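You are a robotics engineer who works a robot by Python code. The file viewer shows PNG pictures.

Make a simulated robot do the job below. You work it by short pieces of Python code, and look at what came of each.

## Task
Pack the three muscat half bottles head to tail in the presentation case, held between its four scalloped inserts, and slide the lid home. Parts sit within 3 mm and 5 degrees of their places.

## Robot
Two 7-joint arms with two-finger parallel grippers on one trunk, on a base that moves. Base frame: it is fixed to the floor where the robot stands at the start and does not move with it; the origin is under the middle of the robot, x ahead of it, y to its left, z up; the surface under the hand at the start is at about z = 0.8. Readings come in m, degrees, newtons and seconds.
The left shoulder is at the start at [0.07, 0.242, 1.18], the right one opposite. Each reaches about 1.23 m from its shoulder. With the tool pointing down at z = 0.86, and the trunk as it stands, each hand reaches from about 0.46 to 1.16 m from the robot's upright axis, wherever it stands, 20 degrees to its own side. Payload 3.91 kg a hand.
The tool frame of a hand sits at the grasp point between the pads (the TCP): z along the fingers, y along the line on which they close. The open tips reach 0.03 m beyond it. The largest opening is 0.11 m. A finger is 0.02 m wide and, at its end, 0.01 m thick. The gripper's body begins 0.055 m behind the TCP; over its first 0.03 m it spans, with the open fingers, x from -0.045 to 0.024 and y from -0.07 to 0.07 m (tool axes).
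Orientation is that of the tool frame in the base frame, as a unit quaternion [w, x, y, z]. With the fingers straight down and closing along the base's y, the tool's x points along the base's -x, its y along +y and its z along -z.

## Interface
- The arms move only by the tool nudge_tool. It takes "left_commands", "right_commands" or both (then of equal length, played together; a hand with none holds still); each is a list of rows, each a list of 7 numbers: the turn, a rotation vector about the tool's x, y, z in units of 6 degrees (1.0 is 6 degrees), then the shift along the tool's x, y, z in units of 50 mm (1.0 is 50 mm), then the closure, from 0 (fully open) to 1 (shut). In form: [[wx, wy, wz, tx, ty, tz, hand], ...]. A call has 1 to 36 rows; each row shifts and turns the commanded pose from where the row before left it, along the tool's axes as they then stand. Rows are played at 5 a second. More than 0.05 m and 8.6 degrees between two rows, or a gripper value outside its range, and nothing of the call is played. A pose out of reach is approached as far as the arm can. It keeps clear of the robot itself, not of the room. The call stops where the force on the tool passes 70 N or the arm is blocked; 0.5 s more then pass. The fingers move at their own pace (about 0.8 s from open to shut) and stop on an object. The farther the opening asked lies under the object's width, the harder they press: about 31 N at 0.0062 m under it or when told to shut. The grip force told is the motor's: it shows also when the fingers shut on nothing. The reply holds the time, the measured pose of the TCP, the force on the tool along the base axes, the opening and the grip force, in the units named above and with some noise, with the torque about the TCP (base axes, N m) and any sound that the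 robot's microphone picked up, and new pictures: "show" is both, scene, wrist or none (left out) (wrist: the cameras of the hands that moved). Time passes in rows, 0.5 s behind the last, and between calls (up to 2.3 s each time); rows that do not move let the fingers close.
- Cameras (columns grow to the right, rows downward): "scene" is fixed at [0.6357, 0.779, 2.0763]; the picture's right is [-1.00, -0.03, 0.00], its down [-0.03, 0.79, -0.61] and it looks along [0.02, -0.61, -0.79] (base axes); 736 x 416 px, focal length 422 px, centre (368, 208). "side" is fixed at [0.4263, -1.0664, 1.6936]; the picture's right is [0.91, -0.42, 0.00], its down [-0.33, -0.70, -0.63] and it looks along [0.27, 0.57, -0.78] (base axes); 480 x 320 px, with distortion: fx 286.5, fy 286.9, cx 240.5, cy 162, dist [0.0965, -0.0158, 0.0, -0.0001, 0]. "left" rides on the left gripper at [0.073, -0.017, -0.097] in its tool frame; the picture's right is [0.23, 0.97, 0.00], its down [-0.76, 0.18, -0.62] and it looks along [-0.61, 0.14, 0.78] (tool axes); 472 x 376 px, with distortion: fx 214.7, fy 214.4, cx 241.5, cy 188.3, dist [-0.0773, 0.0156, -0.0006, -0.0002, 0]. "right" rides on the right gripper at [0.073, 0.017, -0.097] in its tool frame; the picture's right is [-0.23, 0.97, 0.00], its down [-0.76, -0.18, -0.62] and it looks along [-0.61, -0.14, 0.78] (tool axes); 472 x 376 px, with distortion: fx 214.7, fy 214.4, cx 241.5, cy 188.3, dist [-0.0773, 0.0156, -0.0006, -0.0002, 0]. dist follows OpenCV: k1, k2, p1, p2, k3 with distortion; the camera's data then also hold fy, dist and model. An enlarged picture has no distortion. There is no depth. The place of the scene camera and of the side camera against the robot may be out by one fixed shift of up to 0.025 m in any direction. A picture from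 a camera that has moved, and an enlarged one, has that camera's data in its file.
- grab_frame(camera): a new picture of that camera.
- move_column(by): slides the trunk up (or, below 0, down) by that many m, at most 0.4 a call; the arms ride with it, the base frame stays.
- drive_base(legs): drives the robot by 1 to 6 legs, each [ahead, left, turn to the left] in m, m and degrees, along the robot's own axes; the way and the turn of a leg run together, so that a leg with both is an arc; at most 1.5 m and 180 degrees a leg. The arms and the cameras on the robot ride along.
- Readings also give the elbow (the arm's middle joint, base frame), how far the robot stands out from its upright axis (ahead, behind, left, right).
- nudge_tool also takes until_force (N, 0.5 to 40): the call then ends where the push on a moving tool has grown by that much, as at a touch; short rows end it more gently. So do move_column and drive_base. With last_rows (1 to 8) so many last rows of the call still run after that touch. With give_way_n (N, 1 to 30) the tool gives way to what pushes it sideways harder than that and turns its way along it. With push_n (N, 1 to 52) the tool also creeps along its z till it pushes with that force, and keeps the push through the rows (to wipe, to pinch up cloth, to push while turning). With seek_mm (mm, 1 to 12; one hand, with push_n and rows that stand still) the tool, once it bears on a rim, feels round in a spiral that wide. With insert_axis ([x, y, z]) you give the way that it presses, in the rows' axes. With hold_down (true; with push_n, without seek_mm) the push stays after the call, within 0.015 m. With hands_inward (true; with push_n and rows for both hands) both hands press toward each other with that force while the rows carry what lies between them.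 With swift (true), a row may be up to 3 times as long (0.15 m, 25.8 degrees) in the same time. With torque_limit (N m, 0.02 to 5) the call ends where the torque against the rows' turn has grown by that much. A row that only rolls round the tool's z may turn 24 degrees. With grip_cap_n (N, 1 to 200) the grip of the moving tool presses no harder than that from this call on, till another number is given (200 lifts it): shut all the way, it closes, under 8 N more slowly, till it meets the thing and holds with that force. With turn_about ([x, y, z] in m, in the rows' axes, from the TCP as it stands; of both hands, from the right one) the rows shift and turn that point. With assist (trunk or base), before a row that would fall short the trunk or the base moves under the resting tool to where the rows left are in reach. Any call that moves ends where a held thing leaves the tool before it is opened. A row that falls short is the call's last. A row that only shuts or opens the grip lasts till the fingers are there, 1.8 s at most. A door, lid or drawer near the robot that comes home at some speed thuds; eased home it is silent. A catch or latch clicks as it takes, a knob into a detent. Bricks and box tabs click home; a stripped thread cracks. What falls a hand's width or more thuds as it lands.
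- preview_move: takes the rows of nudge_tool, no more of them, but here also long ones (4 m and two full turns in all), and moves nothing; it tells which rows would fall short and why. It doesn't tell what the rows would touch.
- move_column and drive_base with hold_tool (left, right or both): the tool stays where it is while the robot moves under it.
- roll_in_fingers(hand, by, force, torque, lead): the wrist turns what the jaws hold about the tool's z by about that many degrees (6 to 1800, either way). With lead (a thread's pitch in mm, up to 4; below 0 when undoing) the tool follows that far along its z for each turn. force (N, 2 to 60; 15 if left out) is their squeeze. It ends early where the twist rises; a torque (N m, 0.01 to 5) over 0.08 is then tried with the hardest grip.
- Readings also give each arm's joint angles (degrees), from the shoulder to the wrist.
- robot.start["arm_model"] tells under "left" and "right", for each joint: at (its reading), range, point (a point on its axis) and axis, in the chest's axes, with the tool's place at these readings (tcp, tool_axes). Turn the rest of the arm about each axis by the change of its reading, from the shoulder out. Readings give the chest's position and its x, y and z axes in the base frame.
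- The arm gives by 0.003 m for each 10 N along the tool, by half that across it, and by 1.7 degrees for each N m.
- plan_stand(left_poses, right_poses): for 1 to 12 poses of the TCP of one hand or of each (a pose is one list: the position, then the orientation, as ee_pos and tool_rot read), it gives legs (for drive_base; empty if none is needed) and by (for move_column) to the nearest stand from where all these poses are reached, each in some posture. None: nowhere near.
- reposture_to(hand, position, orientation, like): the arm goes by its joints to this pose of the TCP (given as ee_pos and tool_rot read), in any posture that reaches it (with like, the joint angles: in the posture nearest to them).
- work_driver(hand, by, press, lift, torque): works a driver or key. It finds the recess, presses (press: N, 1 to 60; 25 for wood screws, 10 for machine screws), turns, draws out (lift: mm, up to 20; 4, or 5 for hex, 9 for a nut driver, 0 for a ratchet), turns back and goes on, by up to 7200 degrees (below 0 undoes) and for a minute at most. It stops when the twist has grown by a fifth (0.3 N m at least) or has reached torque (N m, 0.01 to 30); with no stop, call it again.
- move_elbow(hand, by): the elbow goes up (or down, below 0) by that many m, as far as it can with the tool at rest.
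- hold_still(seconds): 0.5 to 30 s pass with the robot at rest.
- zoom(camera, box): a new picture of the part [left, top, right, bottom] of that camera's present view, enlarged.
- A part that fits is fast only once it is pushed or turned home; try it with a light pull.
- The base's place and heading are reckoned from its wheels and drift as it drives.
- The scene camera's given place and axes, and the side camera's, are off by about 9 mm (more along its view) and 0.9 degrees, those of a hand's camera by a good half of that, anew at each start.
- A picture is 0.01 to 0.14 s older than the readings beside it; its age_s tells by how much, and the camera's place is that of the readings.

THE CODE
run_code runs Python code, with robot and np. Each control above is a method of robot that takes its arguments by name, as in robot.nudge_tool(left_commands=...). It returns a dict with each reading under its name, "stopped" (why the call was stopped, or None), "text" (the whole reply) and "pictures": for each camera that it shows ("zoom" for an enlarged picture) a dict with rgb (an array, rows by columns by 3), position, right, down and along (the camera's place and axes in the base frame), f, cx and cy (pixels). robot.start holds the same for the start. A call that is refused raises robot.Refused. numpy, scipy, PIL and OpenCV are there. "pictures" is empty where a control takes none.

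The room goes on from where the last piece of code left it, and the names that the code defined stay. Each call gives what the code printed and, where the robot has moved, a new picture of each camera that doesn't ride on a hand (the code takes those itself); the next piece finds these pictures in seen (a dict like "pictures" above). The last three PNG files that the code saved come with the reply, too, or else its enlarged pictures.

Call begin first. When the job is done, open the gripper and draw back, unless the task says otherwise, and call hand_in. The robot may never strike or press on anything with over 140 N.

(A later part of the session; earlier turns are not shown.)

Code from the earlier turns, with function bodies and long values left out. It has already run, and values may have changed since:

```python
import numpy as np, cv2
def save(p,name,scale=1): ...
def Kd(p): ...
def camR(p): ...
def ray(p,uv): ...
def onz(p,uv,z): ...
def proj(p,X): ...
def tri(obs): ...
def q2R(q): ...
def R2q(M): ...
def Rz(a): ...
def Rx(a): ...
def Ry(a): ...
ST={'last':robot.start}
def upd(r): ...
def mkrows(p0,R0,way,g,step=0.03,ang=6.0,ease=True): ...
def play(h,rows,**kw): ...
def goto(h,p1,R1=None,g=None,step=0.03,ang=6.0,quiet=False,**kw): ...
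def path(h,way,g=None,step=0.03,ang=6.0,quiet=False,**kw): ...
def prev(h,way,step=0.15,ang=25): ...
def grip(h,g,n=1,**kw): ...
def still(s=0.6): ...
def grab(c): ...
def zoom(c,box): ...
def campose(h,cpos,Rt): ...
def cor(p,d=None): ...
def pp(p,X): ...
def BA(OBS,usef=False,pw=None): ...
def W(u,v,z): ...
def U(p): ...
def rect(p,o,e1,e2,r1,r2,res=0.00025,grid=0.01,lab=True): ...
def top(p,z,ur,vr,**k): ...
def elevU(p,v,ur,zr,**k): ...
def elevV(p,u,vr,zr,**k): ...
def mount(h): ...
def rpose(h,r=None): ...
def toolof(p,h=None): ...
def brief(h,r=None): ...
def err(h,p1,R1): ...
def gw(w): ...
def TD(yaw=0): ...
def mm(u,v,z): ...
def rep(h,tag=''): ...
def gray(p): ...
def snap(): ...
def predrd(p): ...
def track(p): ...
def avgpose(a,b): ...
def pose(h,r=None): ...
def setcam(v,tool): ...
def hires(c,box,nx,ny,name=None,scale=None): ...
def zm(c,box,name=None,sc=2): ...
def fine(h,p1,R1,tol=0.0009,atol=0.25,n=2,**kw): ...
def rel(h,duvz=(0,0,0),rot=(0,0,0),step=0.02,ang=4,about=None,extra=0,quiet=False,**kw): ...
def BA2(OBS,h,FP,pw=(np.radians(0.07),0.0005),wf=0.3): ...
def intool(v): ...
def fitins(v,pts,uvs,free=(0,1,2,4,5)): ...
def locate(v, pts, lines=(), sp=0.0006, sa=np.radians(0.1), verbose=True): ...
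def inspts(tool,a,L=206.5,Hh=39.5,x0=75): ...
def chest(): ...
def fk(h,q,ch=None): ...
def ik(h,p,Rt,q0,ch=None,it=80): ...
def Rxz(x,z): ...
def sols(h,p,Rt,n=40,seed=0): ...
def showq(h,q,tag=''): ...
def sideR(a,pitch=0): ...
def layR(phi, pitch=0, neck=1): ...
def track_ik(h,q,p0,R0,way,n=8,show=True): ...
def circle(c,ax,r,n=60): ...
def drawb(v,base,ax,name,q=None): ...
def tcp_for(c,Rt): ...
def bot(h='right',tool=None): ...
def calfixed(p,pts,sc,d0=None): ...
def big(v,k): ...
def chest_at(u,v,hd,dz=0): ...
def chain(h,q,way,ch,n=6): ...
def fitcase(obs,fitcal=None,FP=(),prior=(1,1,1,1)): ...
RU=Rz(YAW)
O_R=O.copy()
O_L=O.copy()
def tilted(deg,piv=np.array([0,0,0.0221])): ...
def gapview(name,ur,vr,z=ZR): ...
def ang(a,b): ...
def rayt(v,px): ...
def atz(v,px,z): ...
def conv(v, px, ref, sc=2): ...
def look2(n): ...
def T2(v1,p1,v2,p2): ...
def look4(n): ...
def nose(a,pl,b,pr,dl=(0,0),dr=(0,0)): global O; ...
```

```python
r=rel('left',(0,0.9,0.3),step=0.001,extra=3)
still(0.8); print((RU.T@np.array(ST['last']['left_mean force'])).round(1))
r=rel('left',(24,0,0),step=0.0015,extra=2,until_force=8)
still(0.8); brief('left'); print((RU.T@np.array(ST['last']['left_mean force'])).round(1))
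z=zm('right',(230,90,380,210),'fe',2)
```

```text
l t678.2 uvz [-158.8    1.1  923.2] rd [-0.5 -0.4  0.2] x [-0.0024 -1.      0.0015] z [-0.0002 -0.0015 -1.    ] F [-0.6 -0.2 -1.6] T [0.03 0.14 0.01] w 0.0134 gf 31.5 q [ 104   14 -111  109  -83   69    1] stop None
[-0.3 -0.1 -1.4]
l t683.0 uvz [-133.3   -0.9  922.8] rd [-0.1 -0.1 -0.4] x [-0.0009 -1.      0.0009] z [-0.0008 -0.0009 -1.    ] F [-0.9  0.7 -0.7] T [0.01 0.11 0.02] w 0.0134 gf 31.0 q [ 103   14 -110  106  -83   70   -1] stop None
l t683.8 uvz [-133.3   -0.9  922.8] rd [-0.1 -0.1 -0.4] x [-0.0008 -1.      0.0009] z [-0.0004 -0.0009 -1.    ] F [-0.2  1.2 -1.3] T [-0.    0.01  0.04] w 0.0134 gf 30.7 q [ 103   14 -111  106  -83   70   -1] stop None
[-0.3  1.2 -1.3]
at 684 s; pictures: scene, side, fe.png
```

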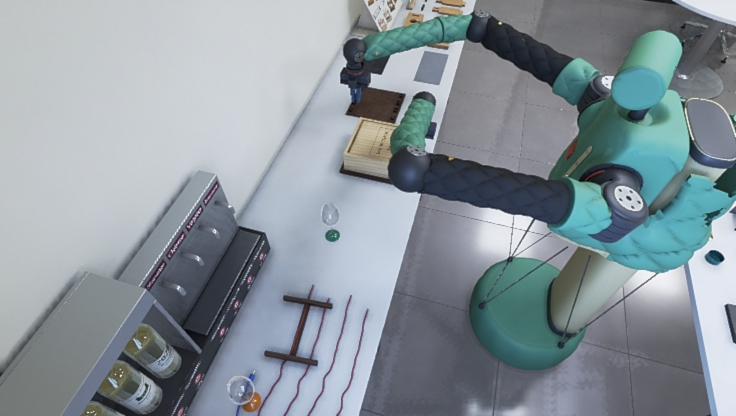

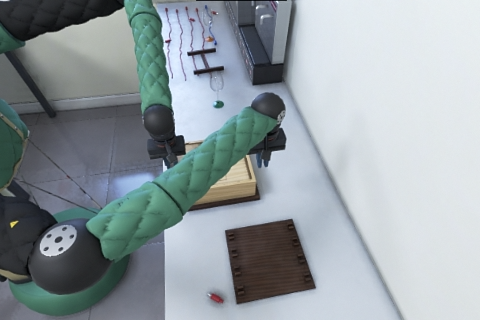

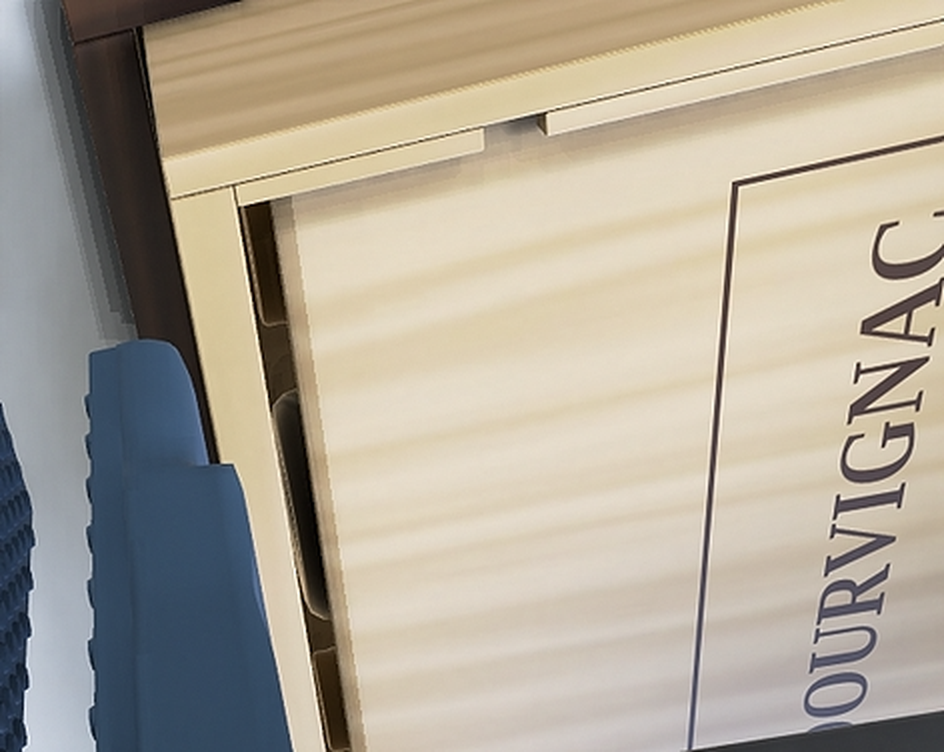

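```python
r=rel('left',(11,0.4,0),step=0.0008,extra=2,until_force=7)
still(0.8); brief('left'); print((RU.T@np.array(ST['last']['left_mean force'])).round(1))
print(r['text'][:600])
z=zm('right',(230,90,380,210),'fe',2)
```

```text
STOPPED: stopped in row 14 (left hand): the force on the tool changed by as much as was asked; the commanded pose now lies on the row's line, as far along as the tool got
l t687.0 uvz [-126.9   -0.3  923.1] rd [-0.6  0.5 -0.3] x [-0.0005 -1.      0.0029] z [-0.0017 -0.0029 -1.    ] F [ 0.2  1.  -1. ] T [-0.02  0.15  0.03] w 0.0134 gf 31.7 q [ 103   14 -110  105  -83   70   -2] stop stopped in row 14 (left hand): the force on the tool changed by as much as was asked; the commanded pose now lies on the row's line, as far along as the tool got
l t687.9 uvz [-127.2   -0.2  923.2] rd [-0.6  0.6 -0.2] x [-0.0008 -1.      0.0029] z [-0.002  -0.0029 -1.    ] F [ 0.1  0.2 -1.4] T [-0.03  0.16 -0.01] w 0.0134 gf 30.7 q [ 103   14 -110  105  -83   70   -2] stop None
[-0.2  0.3 -1.5]
clock: 687.0
left_ee_pos: [0.4865, -0.4287, 0.9228]
left_tool_rot: [-0.002, -0.611, 0.792, 0.0]
left_wrist_force: [0.4, 0.9, -1.0]
left_wrist_torque: [0.02, 0.15, 0.03]
left_gripper_width: 0.0134
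left_gripper_force: 31.7
left_joint angles: [102.9, 14.2, -110.4, 105.3, -82.6, 70.0, -2.1]
left_elbow: [0.5361, 0.046, 1.2819]
right_ee_pos: [0.7282, -0.6046, 1.0098]
right_tool_rot: [0.002, -0.61, 0.792, -0.001]
right_wrist_force: [-0.1, -0.3, 0.0]
right_wrist_torque: [-0.01, -0.03, 0.01]
right_gripper_width: 0.01
right_gripper_force: 0.1
right_joint angles: [93.8, 36.7, -92.7, 77.5, -87.6, 89.7, 13
at 688 s; pictures: scene, side, fe.png
```

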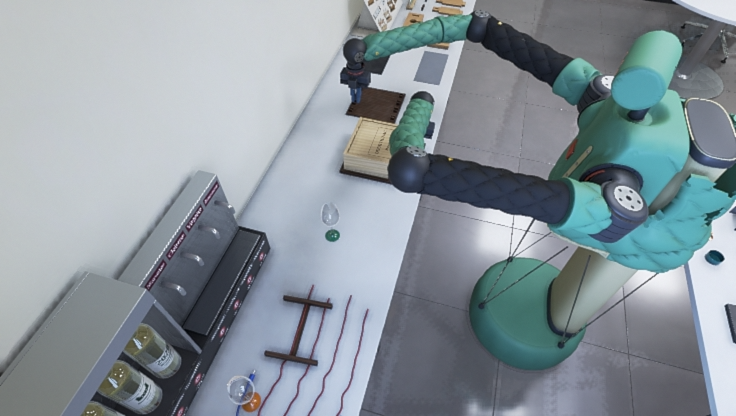

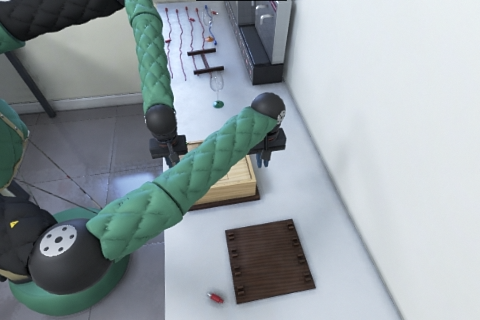

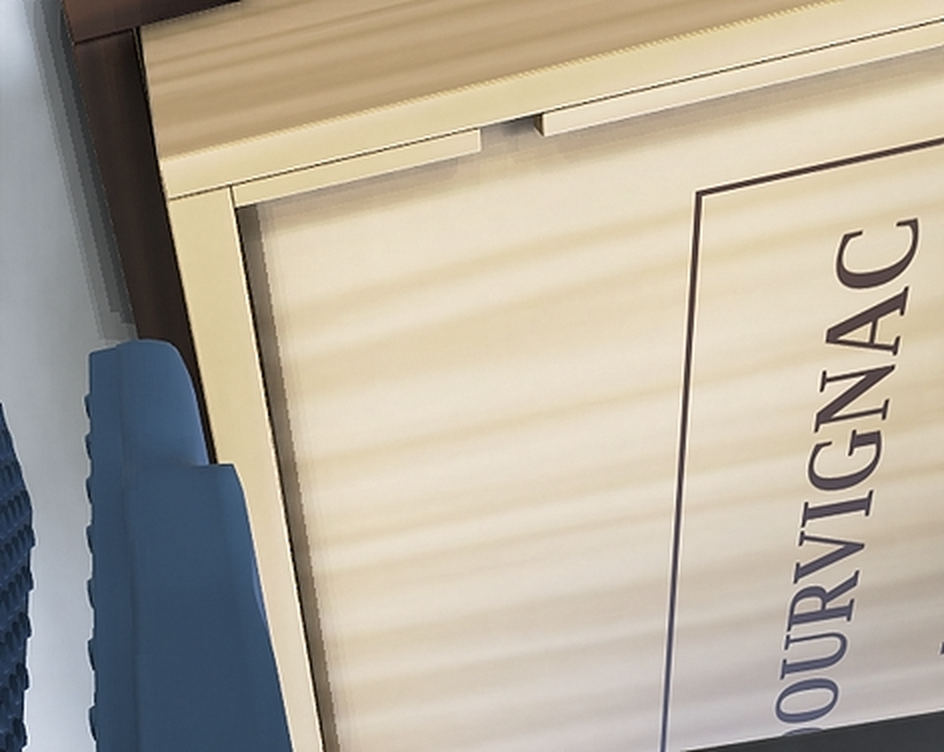

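```python
O=O_R.copy()
goto('right',mm(100,-90,990),TD(90),step=0.015)
still(0.5)
v=hires('right',(130,60,300,240),2,3,'r7')
O=O_L.copy()
```

```text
r t689.2 uvz [ 97.9 -90.3 990.3] rd [ 0.4 -0.7 -0.7] x [-0.0011 -1.      0.0008] z [ 0.0046 -0.0008 -1.    ] F [-0.3  0.  -0.2] T [-0.01 -0.01  0.01] w 0.01 gf 0.0 q [ 93  40 -93  87 -89  89 137] stop None
at 690 s; pictures: scene, side, r7.png
```

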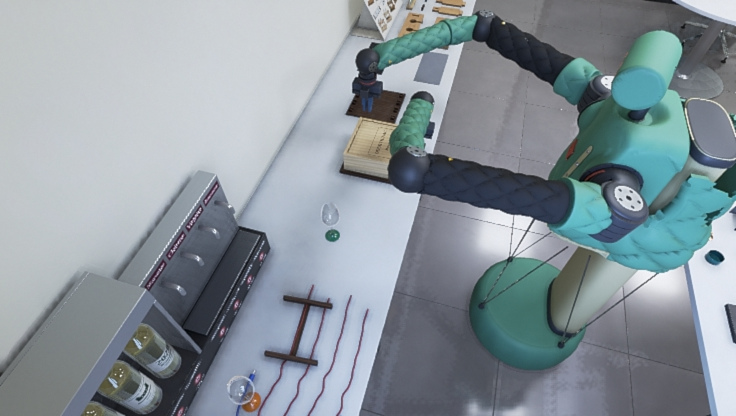

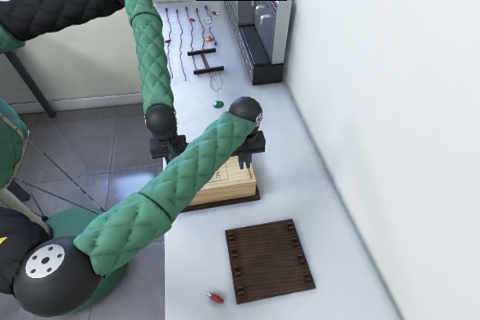

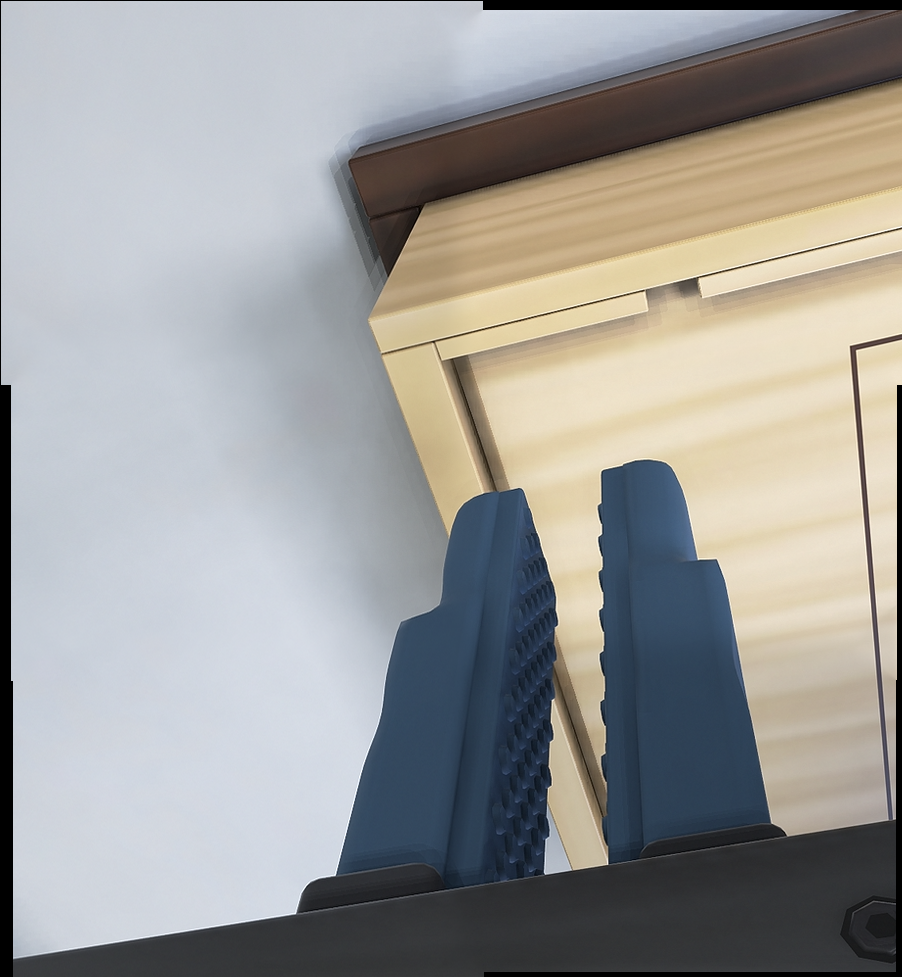

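```python
z0=zm('right',(175,100,235,150),'j0',2)
r=rel('left',(1.0,0,0),step=0.0005,extra=3)
still(0.8); brief('left'); print((RU.T@np.array(ST['last']['left_mean force'])).round(1))
z1=zm('right',(175,100,235,150),'j1',2)
```

```text
l t690.8 uvz [-126.7    0.1  923.2] rd [-0.6  0.6 -0.2] x [ 0.0011 -1.      0.0035] z [-0.0012 -0.0035 -1.    ] F [-0.9 -0.2 -0.6] T [0.07 0.1  0.02] w 0.0134 gf 31.1 q [ 103   14 -110  105  -83   70   -2] stop None
l t691.6 uvz [-126.7    0.2  923.3] rd [-0.6  0.6 -0.2] x [ 0.0011 -1.      0.0034] z [-0.0012 -0.0034 -1.    ] F [-2.  -0.8 -1. ] T [-0.13  0.06  0.09] w 0.0134 gf 31.4 q [ 103   14 -110  105  -83   70   -2] stop None
[-1.7 -0.3 -1.1]
at 692 s; pictures: scene, side, j0.png, j1.png
```

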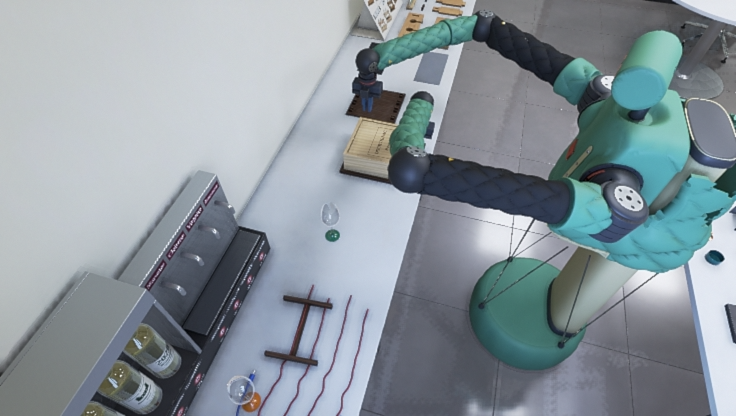

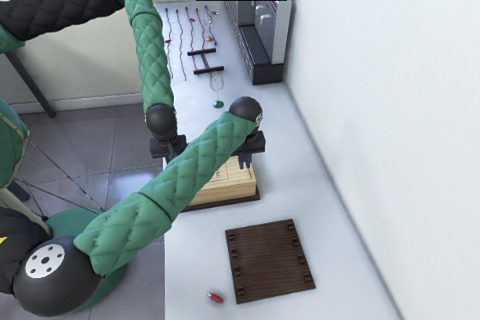

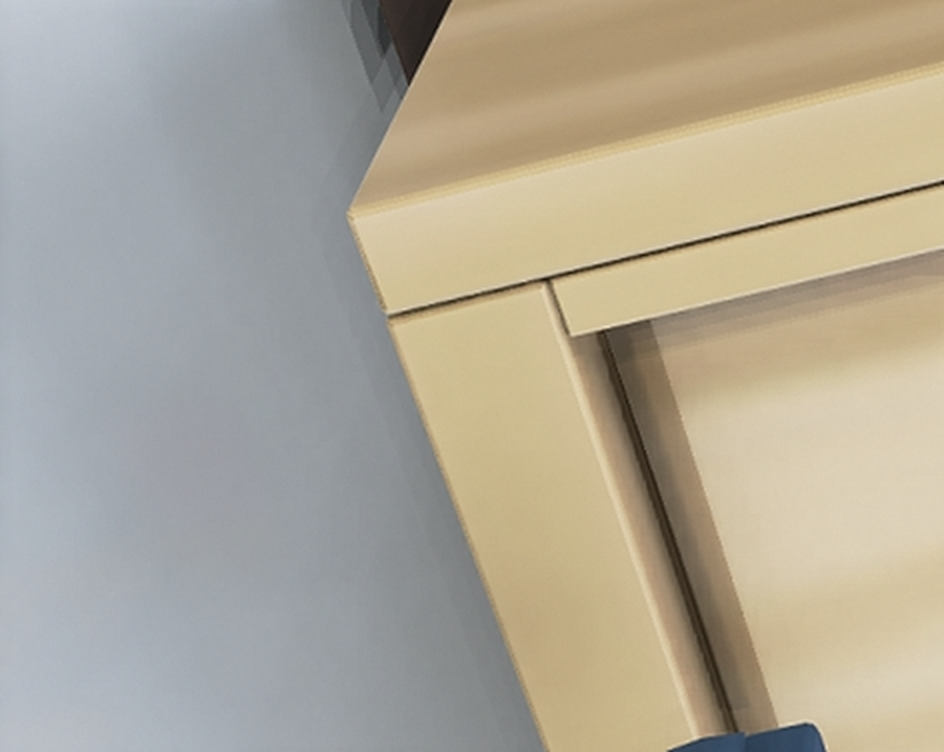

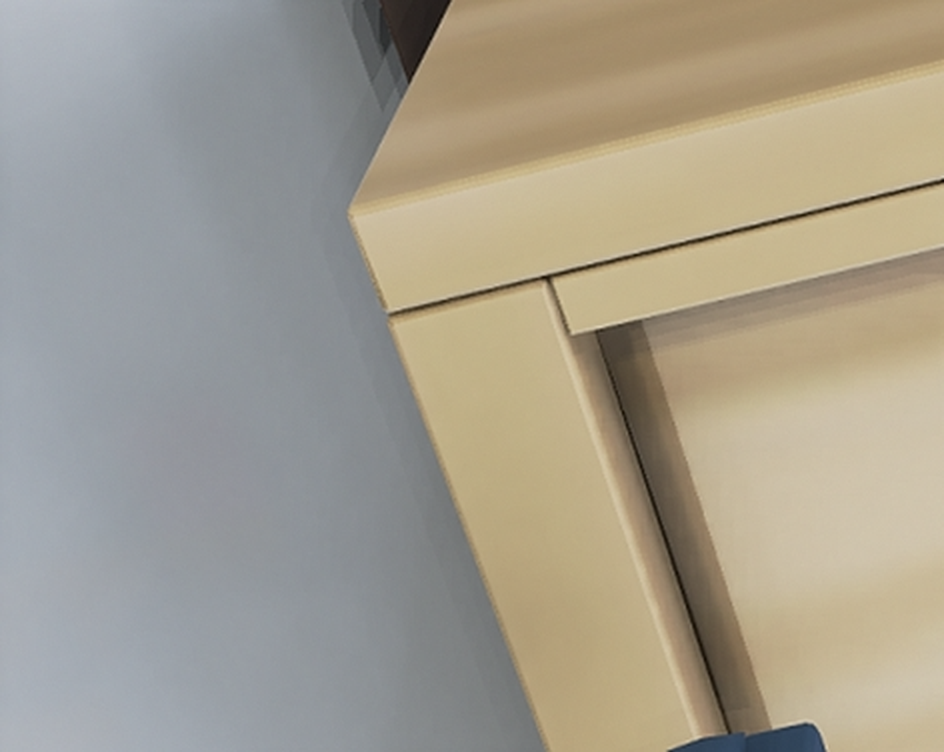

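```python
grip('left',gw(0.02),n=3)
grip('left',gw(0.04),n=2)
r=rel('left',(0,0,25),step=0.004,extra=1)
r=goto('left',mm(-127,0,1010),TD(90),g=0.0,step=0.015)
still(0.6)
z1=zm('right',(175,100,235,150),'j2',2)
v=hires('left',(0,0,400,260),3,2,'k14')
```

```text
l t692.6 uvz [-127.3    0.8  923.1] rd [-0.3  0.9 -0.1] x [ 0.0009 -1.      0.0013] z [-0.0028 -0.0013 -1.    ] F [-0.9  0.2  0.1] T [-0.02 -0.03  0.02] w 0.0201 gf 0.1 q [ 103   14 -110  105  -82   70   -2] stop None
l t693.6 uvz [-127.5    0.5  923.6] rd [-0.3  1.  -0.1] x [-0.0002 -1.      0.0002] z [-0.004  -0.0002 -1.    ] F [-0.1 -0.8  0.3] T [0.02 0.01 0.03] w 0.0405 gf 0.0 q [ 103   14 -110  105  -82   70   -2] stop None
l t695.5 uvz [-127.    -0.3  947.7] rd [-0.1  1.1 -0.6] x [ 0.0004 -1.     -0.    ] z [-0.003  0.    -1.   ] F [-0.6 -0.2  0.8] T [-0.01  0.01  0.  ] w 0.0405 gf 0.0 q [ 104   14 -109  105  -81   72   -3] stop None
l t697.2 uvz [-125.7    1.  1011.4] rd [-0.7 -0.1 -0.5] x [-0.001  -1.      0.0044] z [ 0.0057 -0.0044 -1.    ] F [ 0.2 -0.3 -0.4] T [ 0.02  0.01 -0.03] w 0.1099 gf 0.0 q [ 108   16 -106  106  -77   74   -4] stop None
at 698 s; pictures: scene, side, j2.png, k14.png
```

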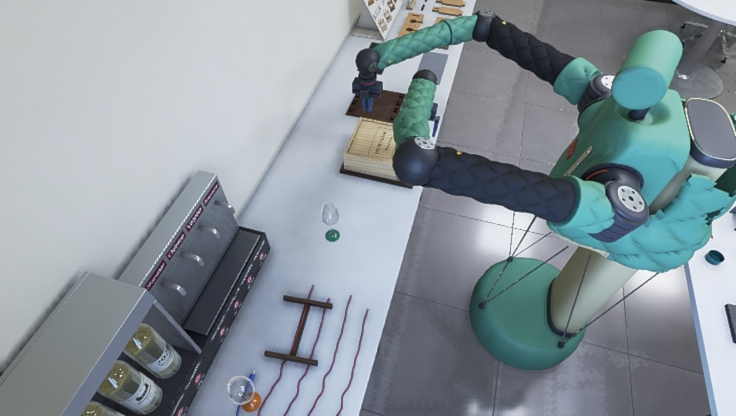

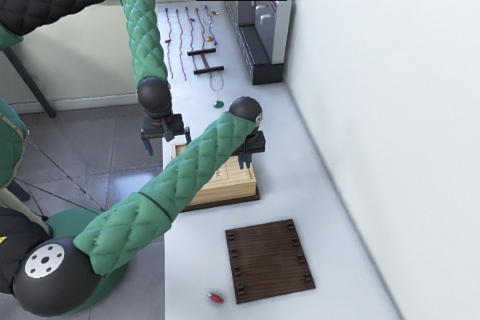

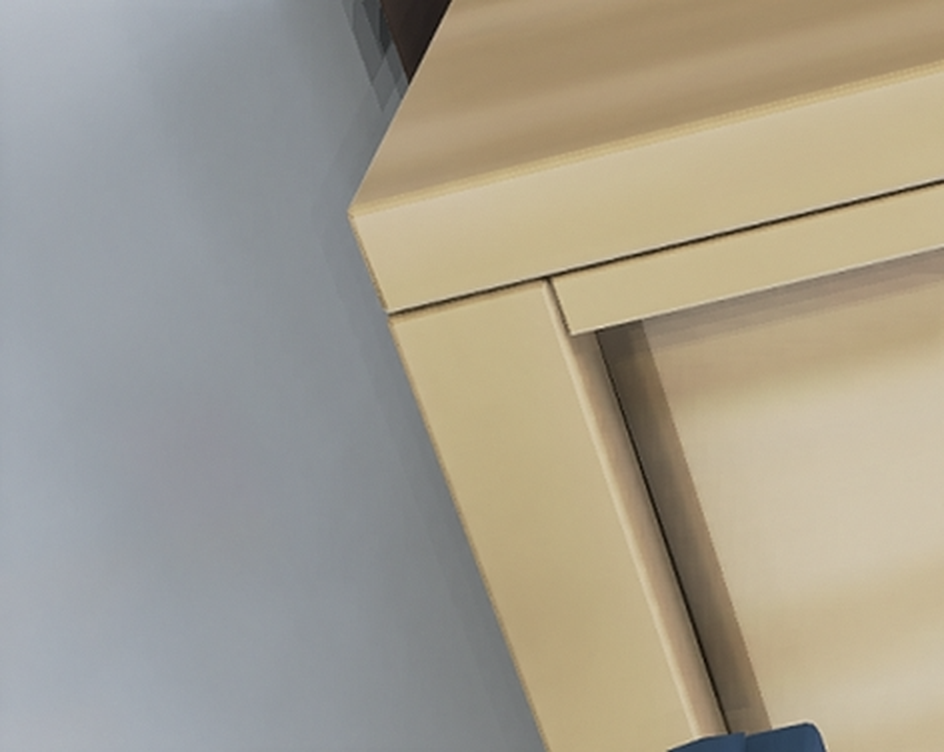

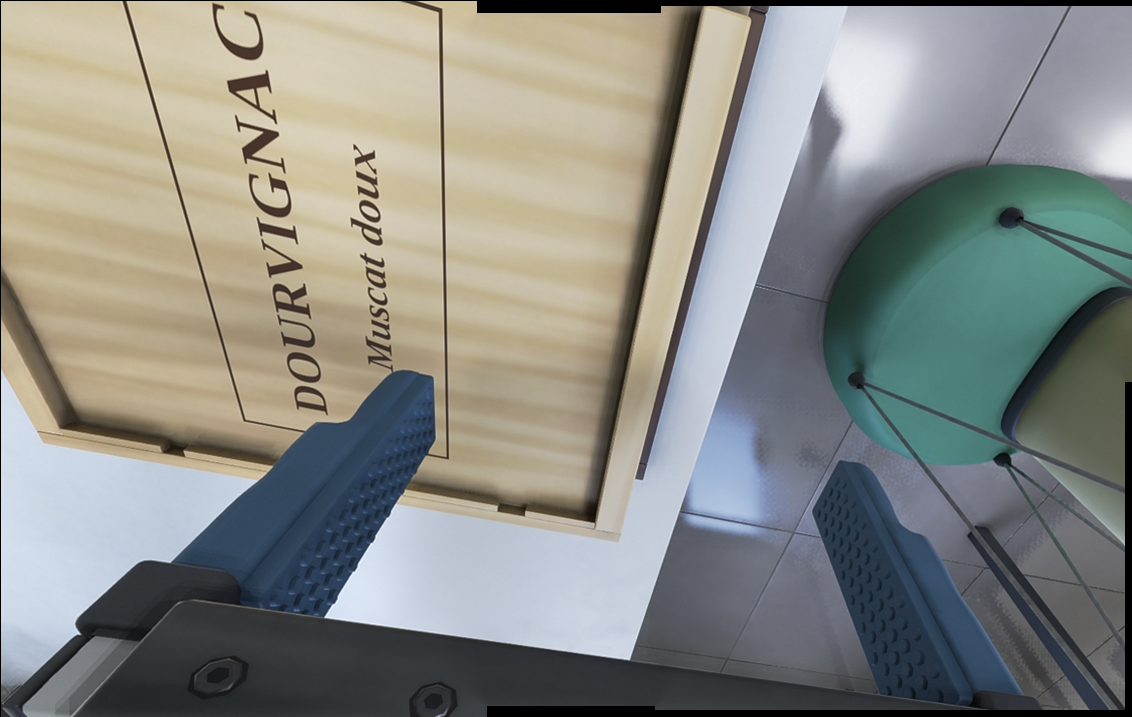

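```python
O=O_R.copy()
w=[(mm(90,-110,1100),TD(100)),(mm(-20,-400,1150),TD(150))]
prev('right',w); path('right',w,g=0.0,step=0.025,ang=6)
O=O_L.copy()
w=[(mm(-127,20,1130),TD(90)),(mm(-170,450,1170),TD(110))]
prev('left',w); path('left',w,g=0.0,step=0.025,ang=6)
still(1.0); brief('left'); brief('right')
z=zm('scene',(335,110,430,190),'fin_scene',1.5)
z=zm('side',(160,115,270,215),'fin_side',2)
z=zm('scene',(190,190,400,416),'fin_left',1.5)
```

```text
4 rows: every row is in reach
r t702.2 uvz [ -18.4 -399.7 1151.2] rd [ 0.6 -0.6 -0.9] x [ 0.8667 -0.4988 -0.0039] z [-0.0032  0.0023 -1.    ] F [ 0.1 -0.2  0.5] T [-0.    0.01  0.02] w 0.1099 gf 0.2 q [102  66 -88  94 -84 103  58] stop None
4 rows: every row is in reach
l t707.8 uvz [-170.3  450.2 1170. ] rd [-1.3  0.4 -0.4] x [ 0.3421 -0.9397  0.0014] z [-0.0034 -0.0027 -1.    ] F [ 1.1 -0.2 -0.2] T [0.01 0.02 0.01] w 0.1099 gf 0.1 q [ 122   64 -106  121  -71   94  -14] stop None
l t708.8 uvz [-170.5  450.1 1170. ] rd [-1.3  0.4 -0.4] x [ 0.342  -0.9397  0.001 ] z [-0.0035 -0.0023 -1.    ] F [0.4 1.2 0.6] T [-0.04  0.01  0.01] w 0.1099 gf 0.1 q [ 122   64 -106  122  -71   94  -14] stop None
r t708.8 uvz [ -19.7 -398.6 1151.1] rd [ 0.6 -0.5 -0.8] x [ 0.8665 -0.4992 -0.0031] z [-0.0024  0.002  -1.    ] F [-0.6 -0.2 -0.1] T [-0.05 -0.01  0.  ] w 0.1099 gf 0.0 q [102  66 -88  93 -84 103  57] stop None
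at 709 s; pictures: scene, side, fin_scene.png, fin_side.png, fin_left.png
```

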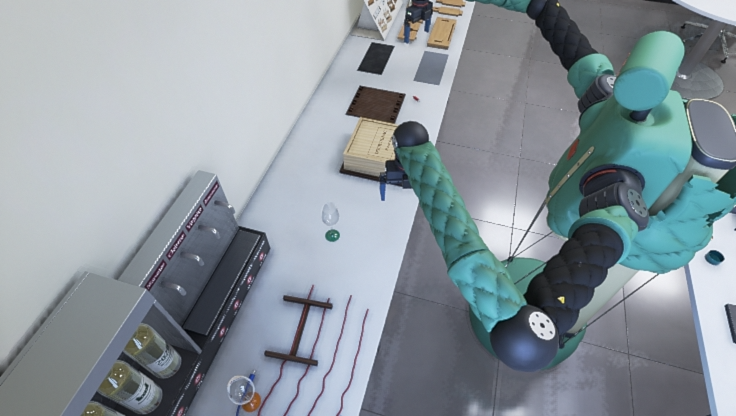

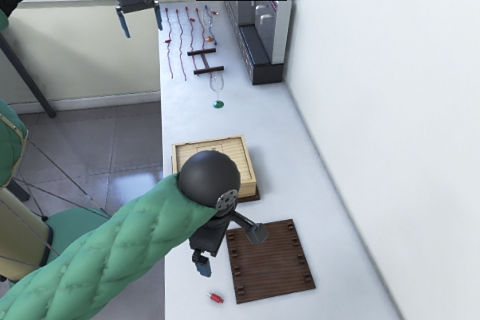

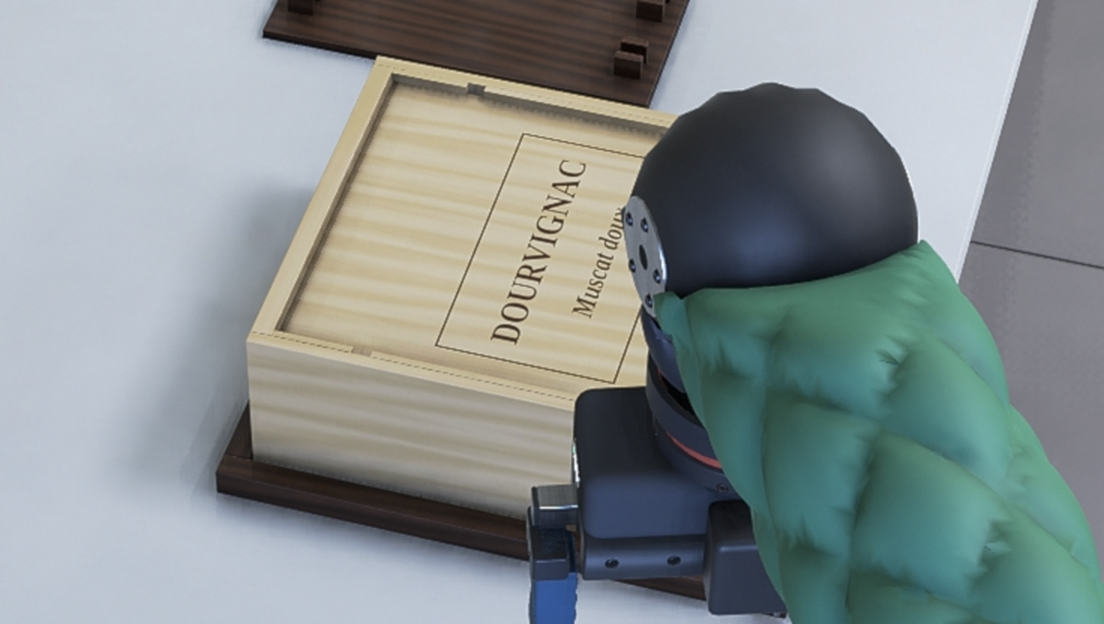

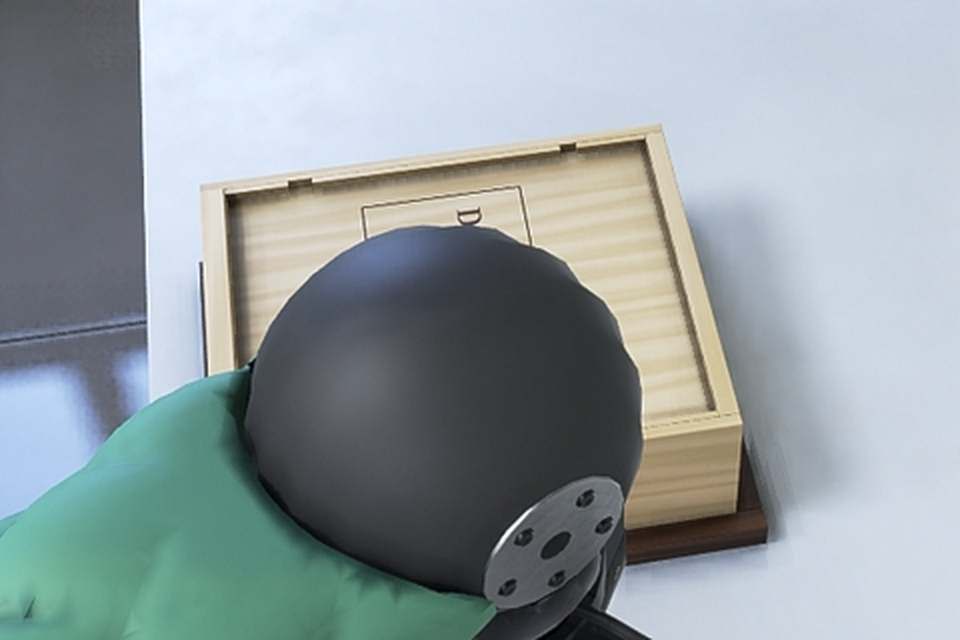

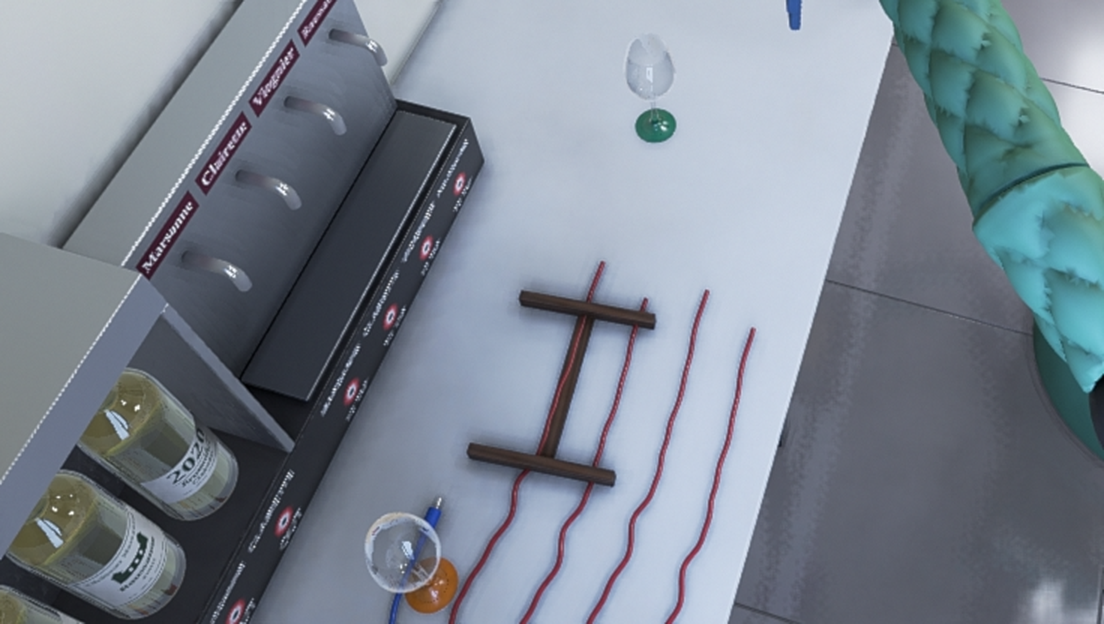

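Request:
hand_in()

```text
Handed in.
```

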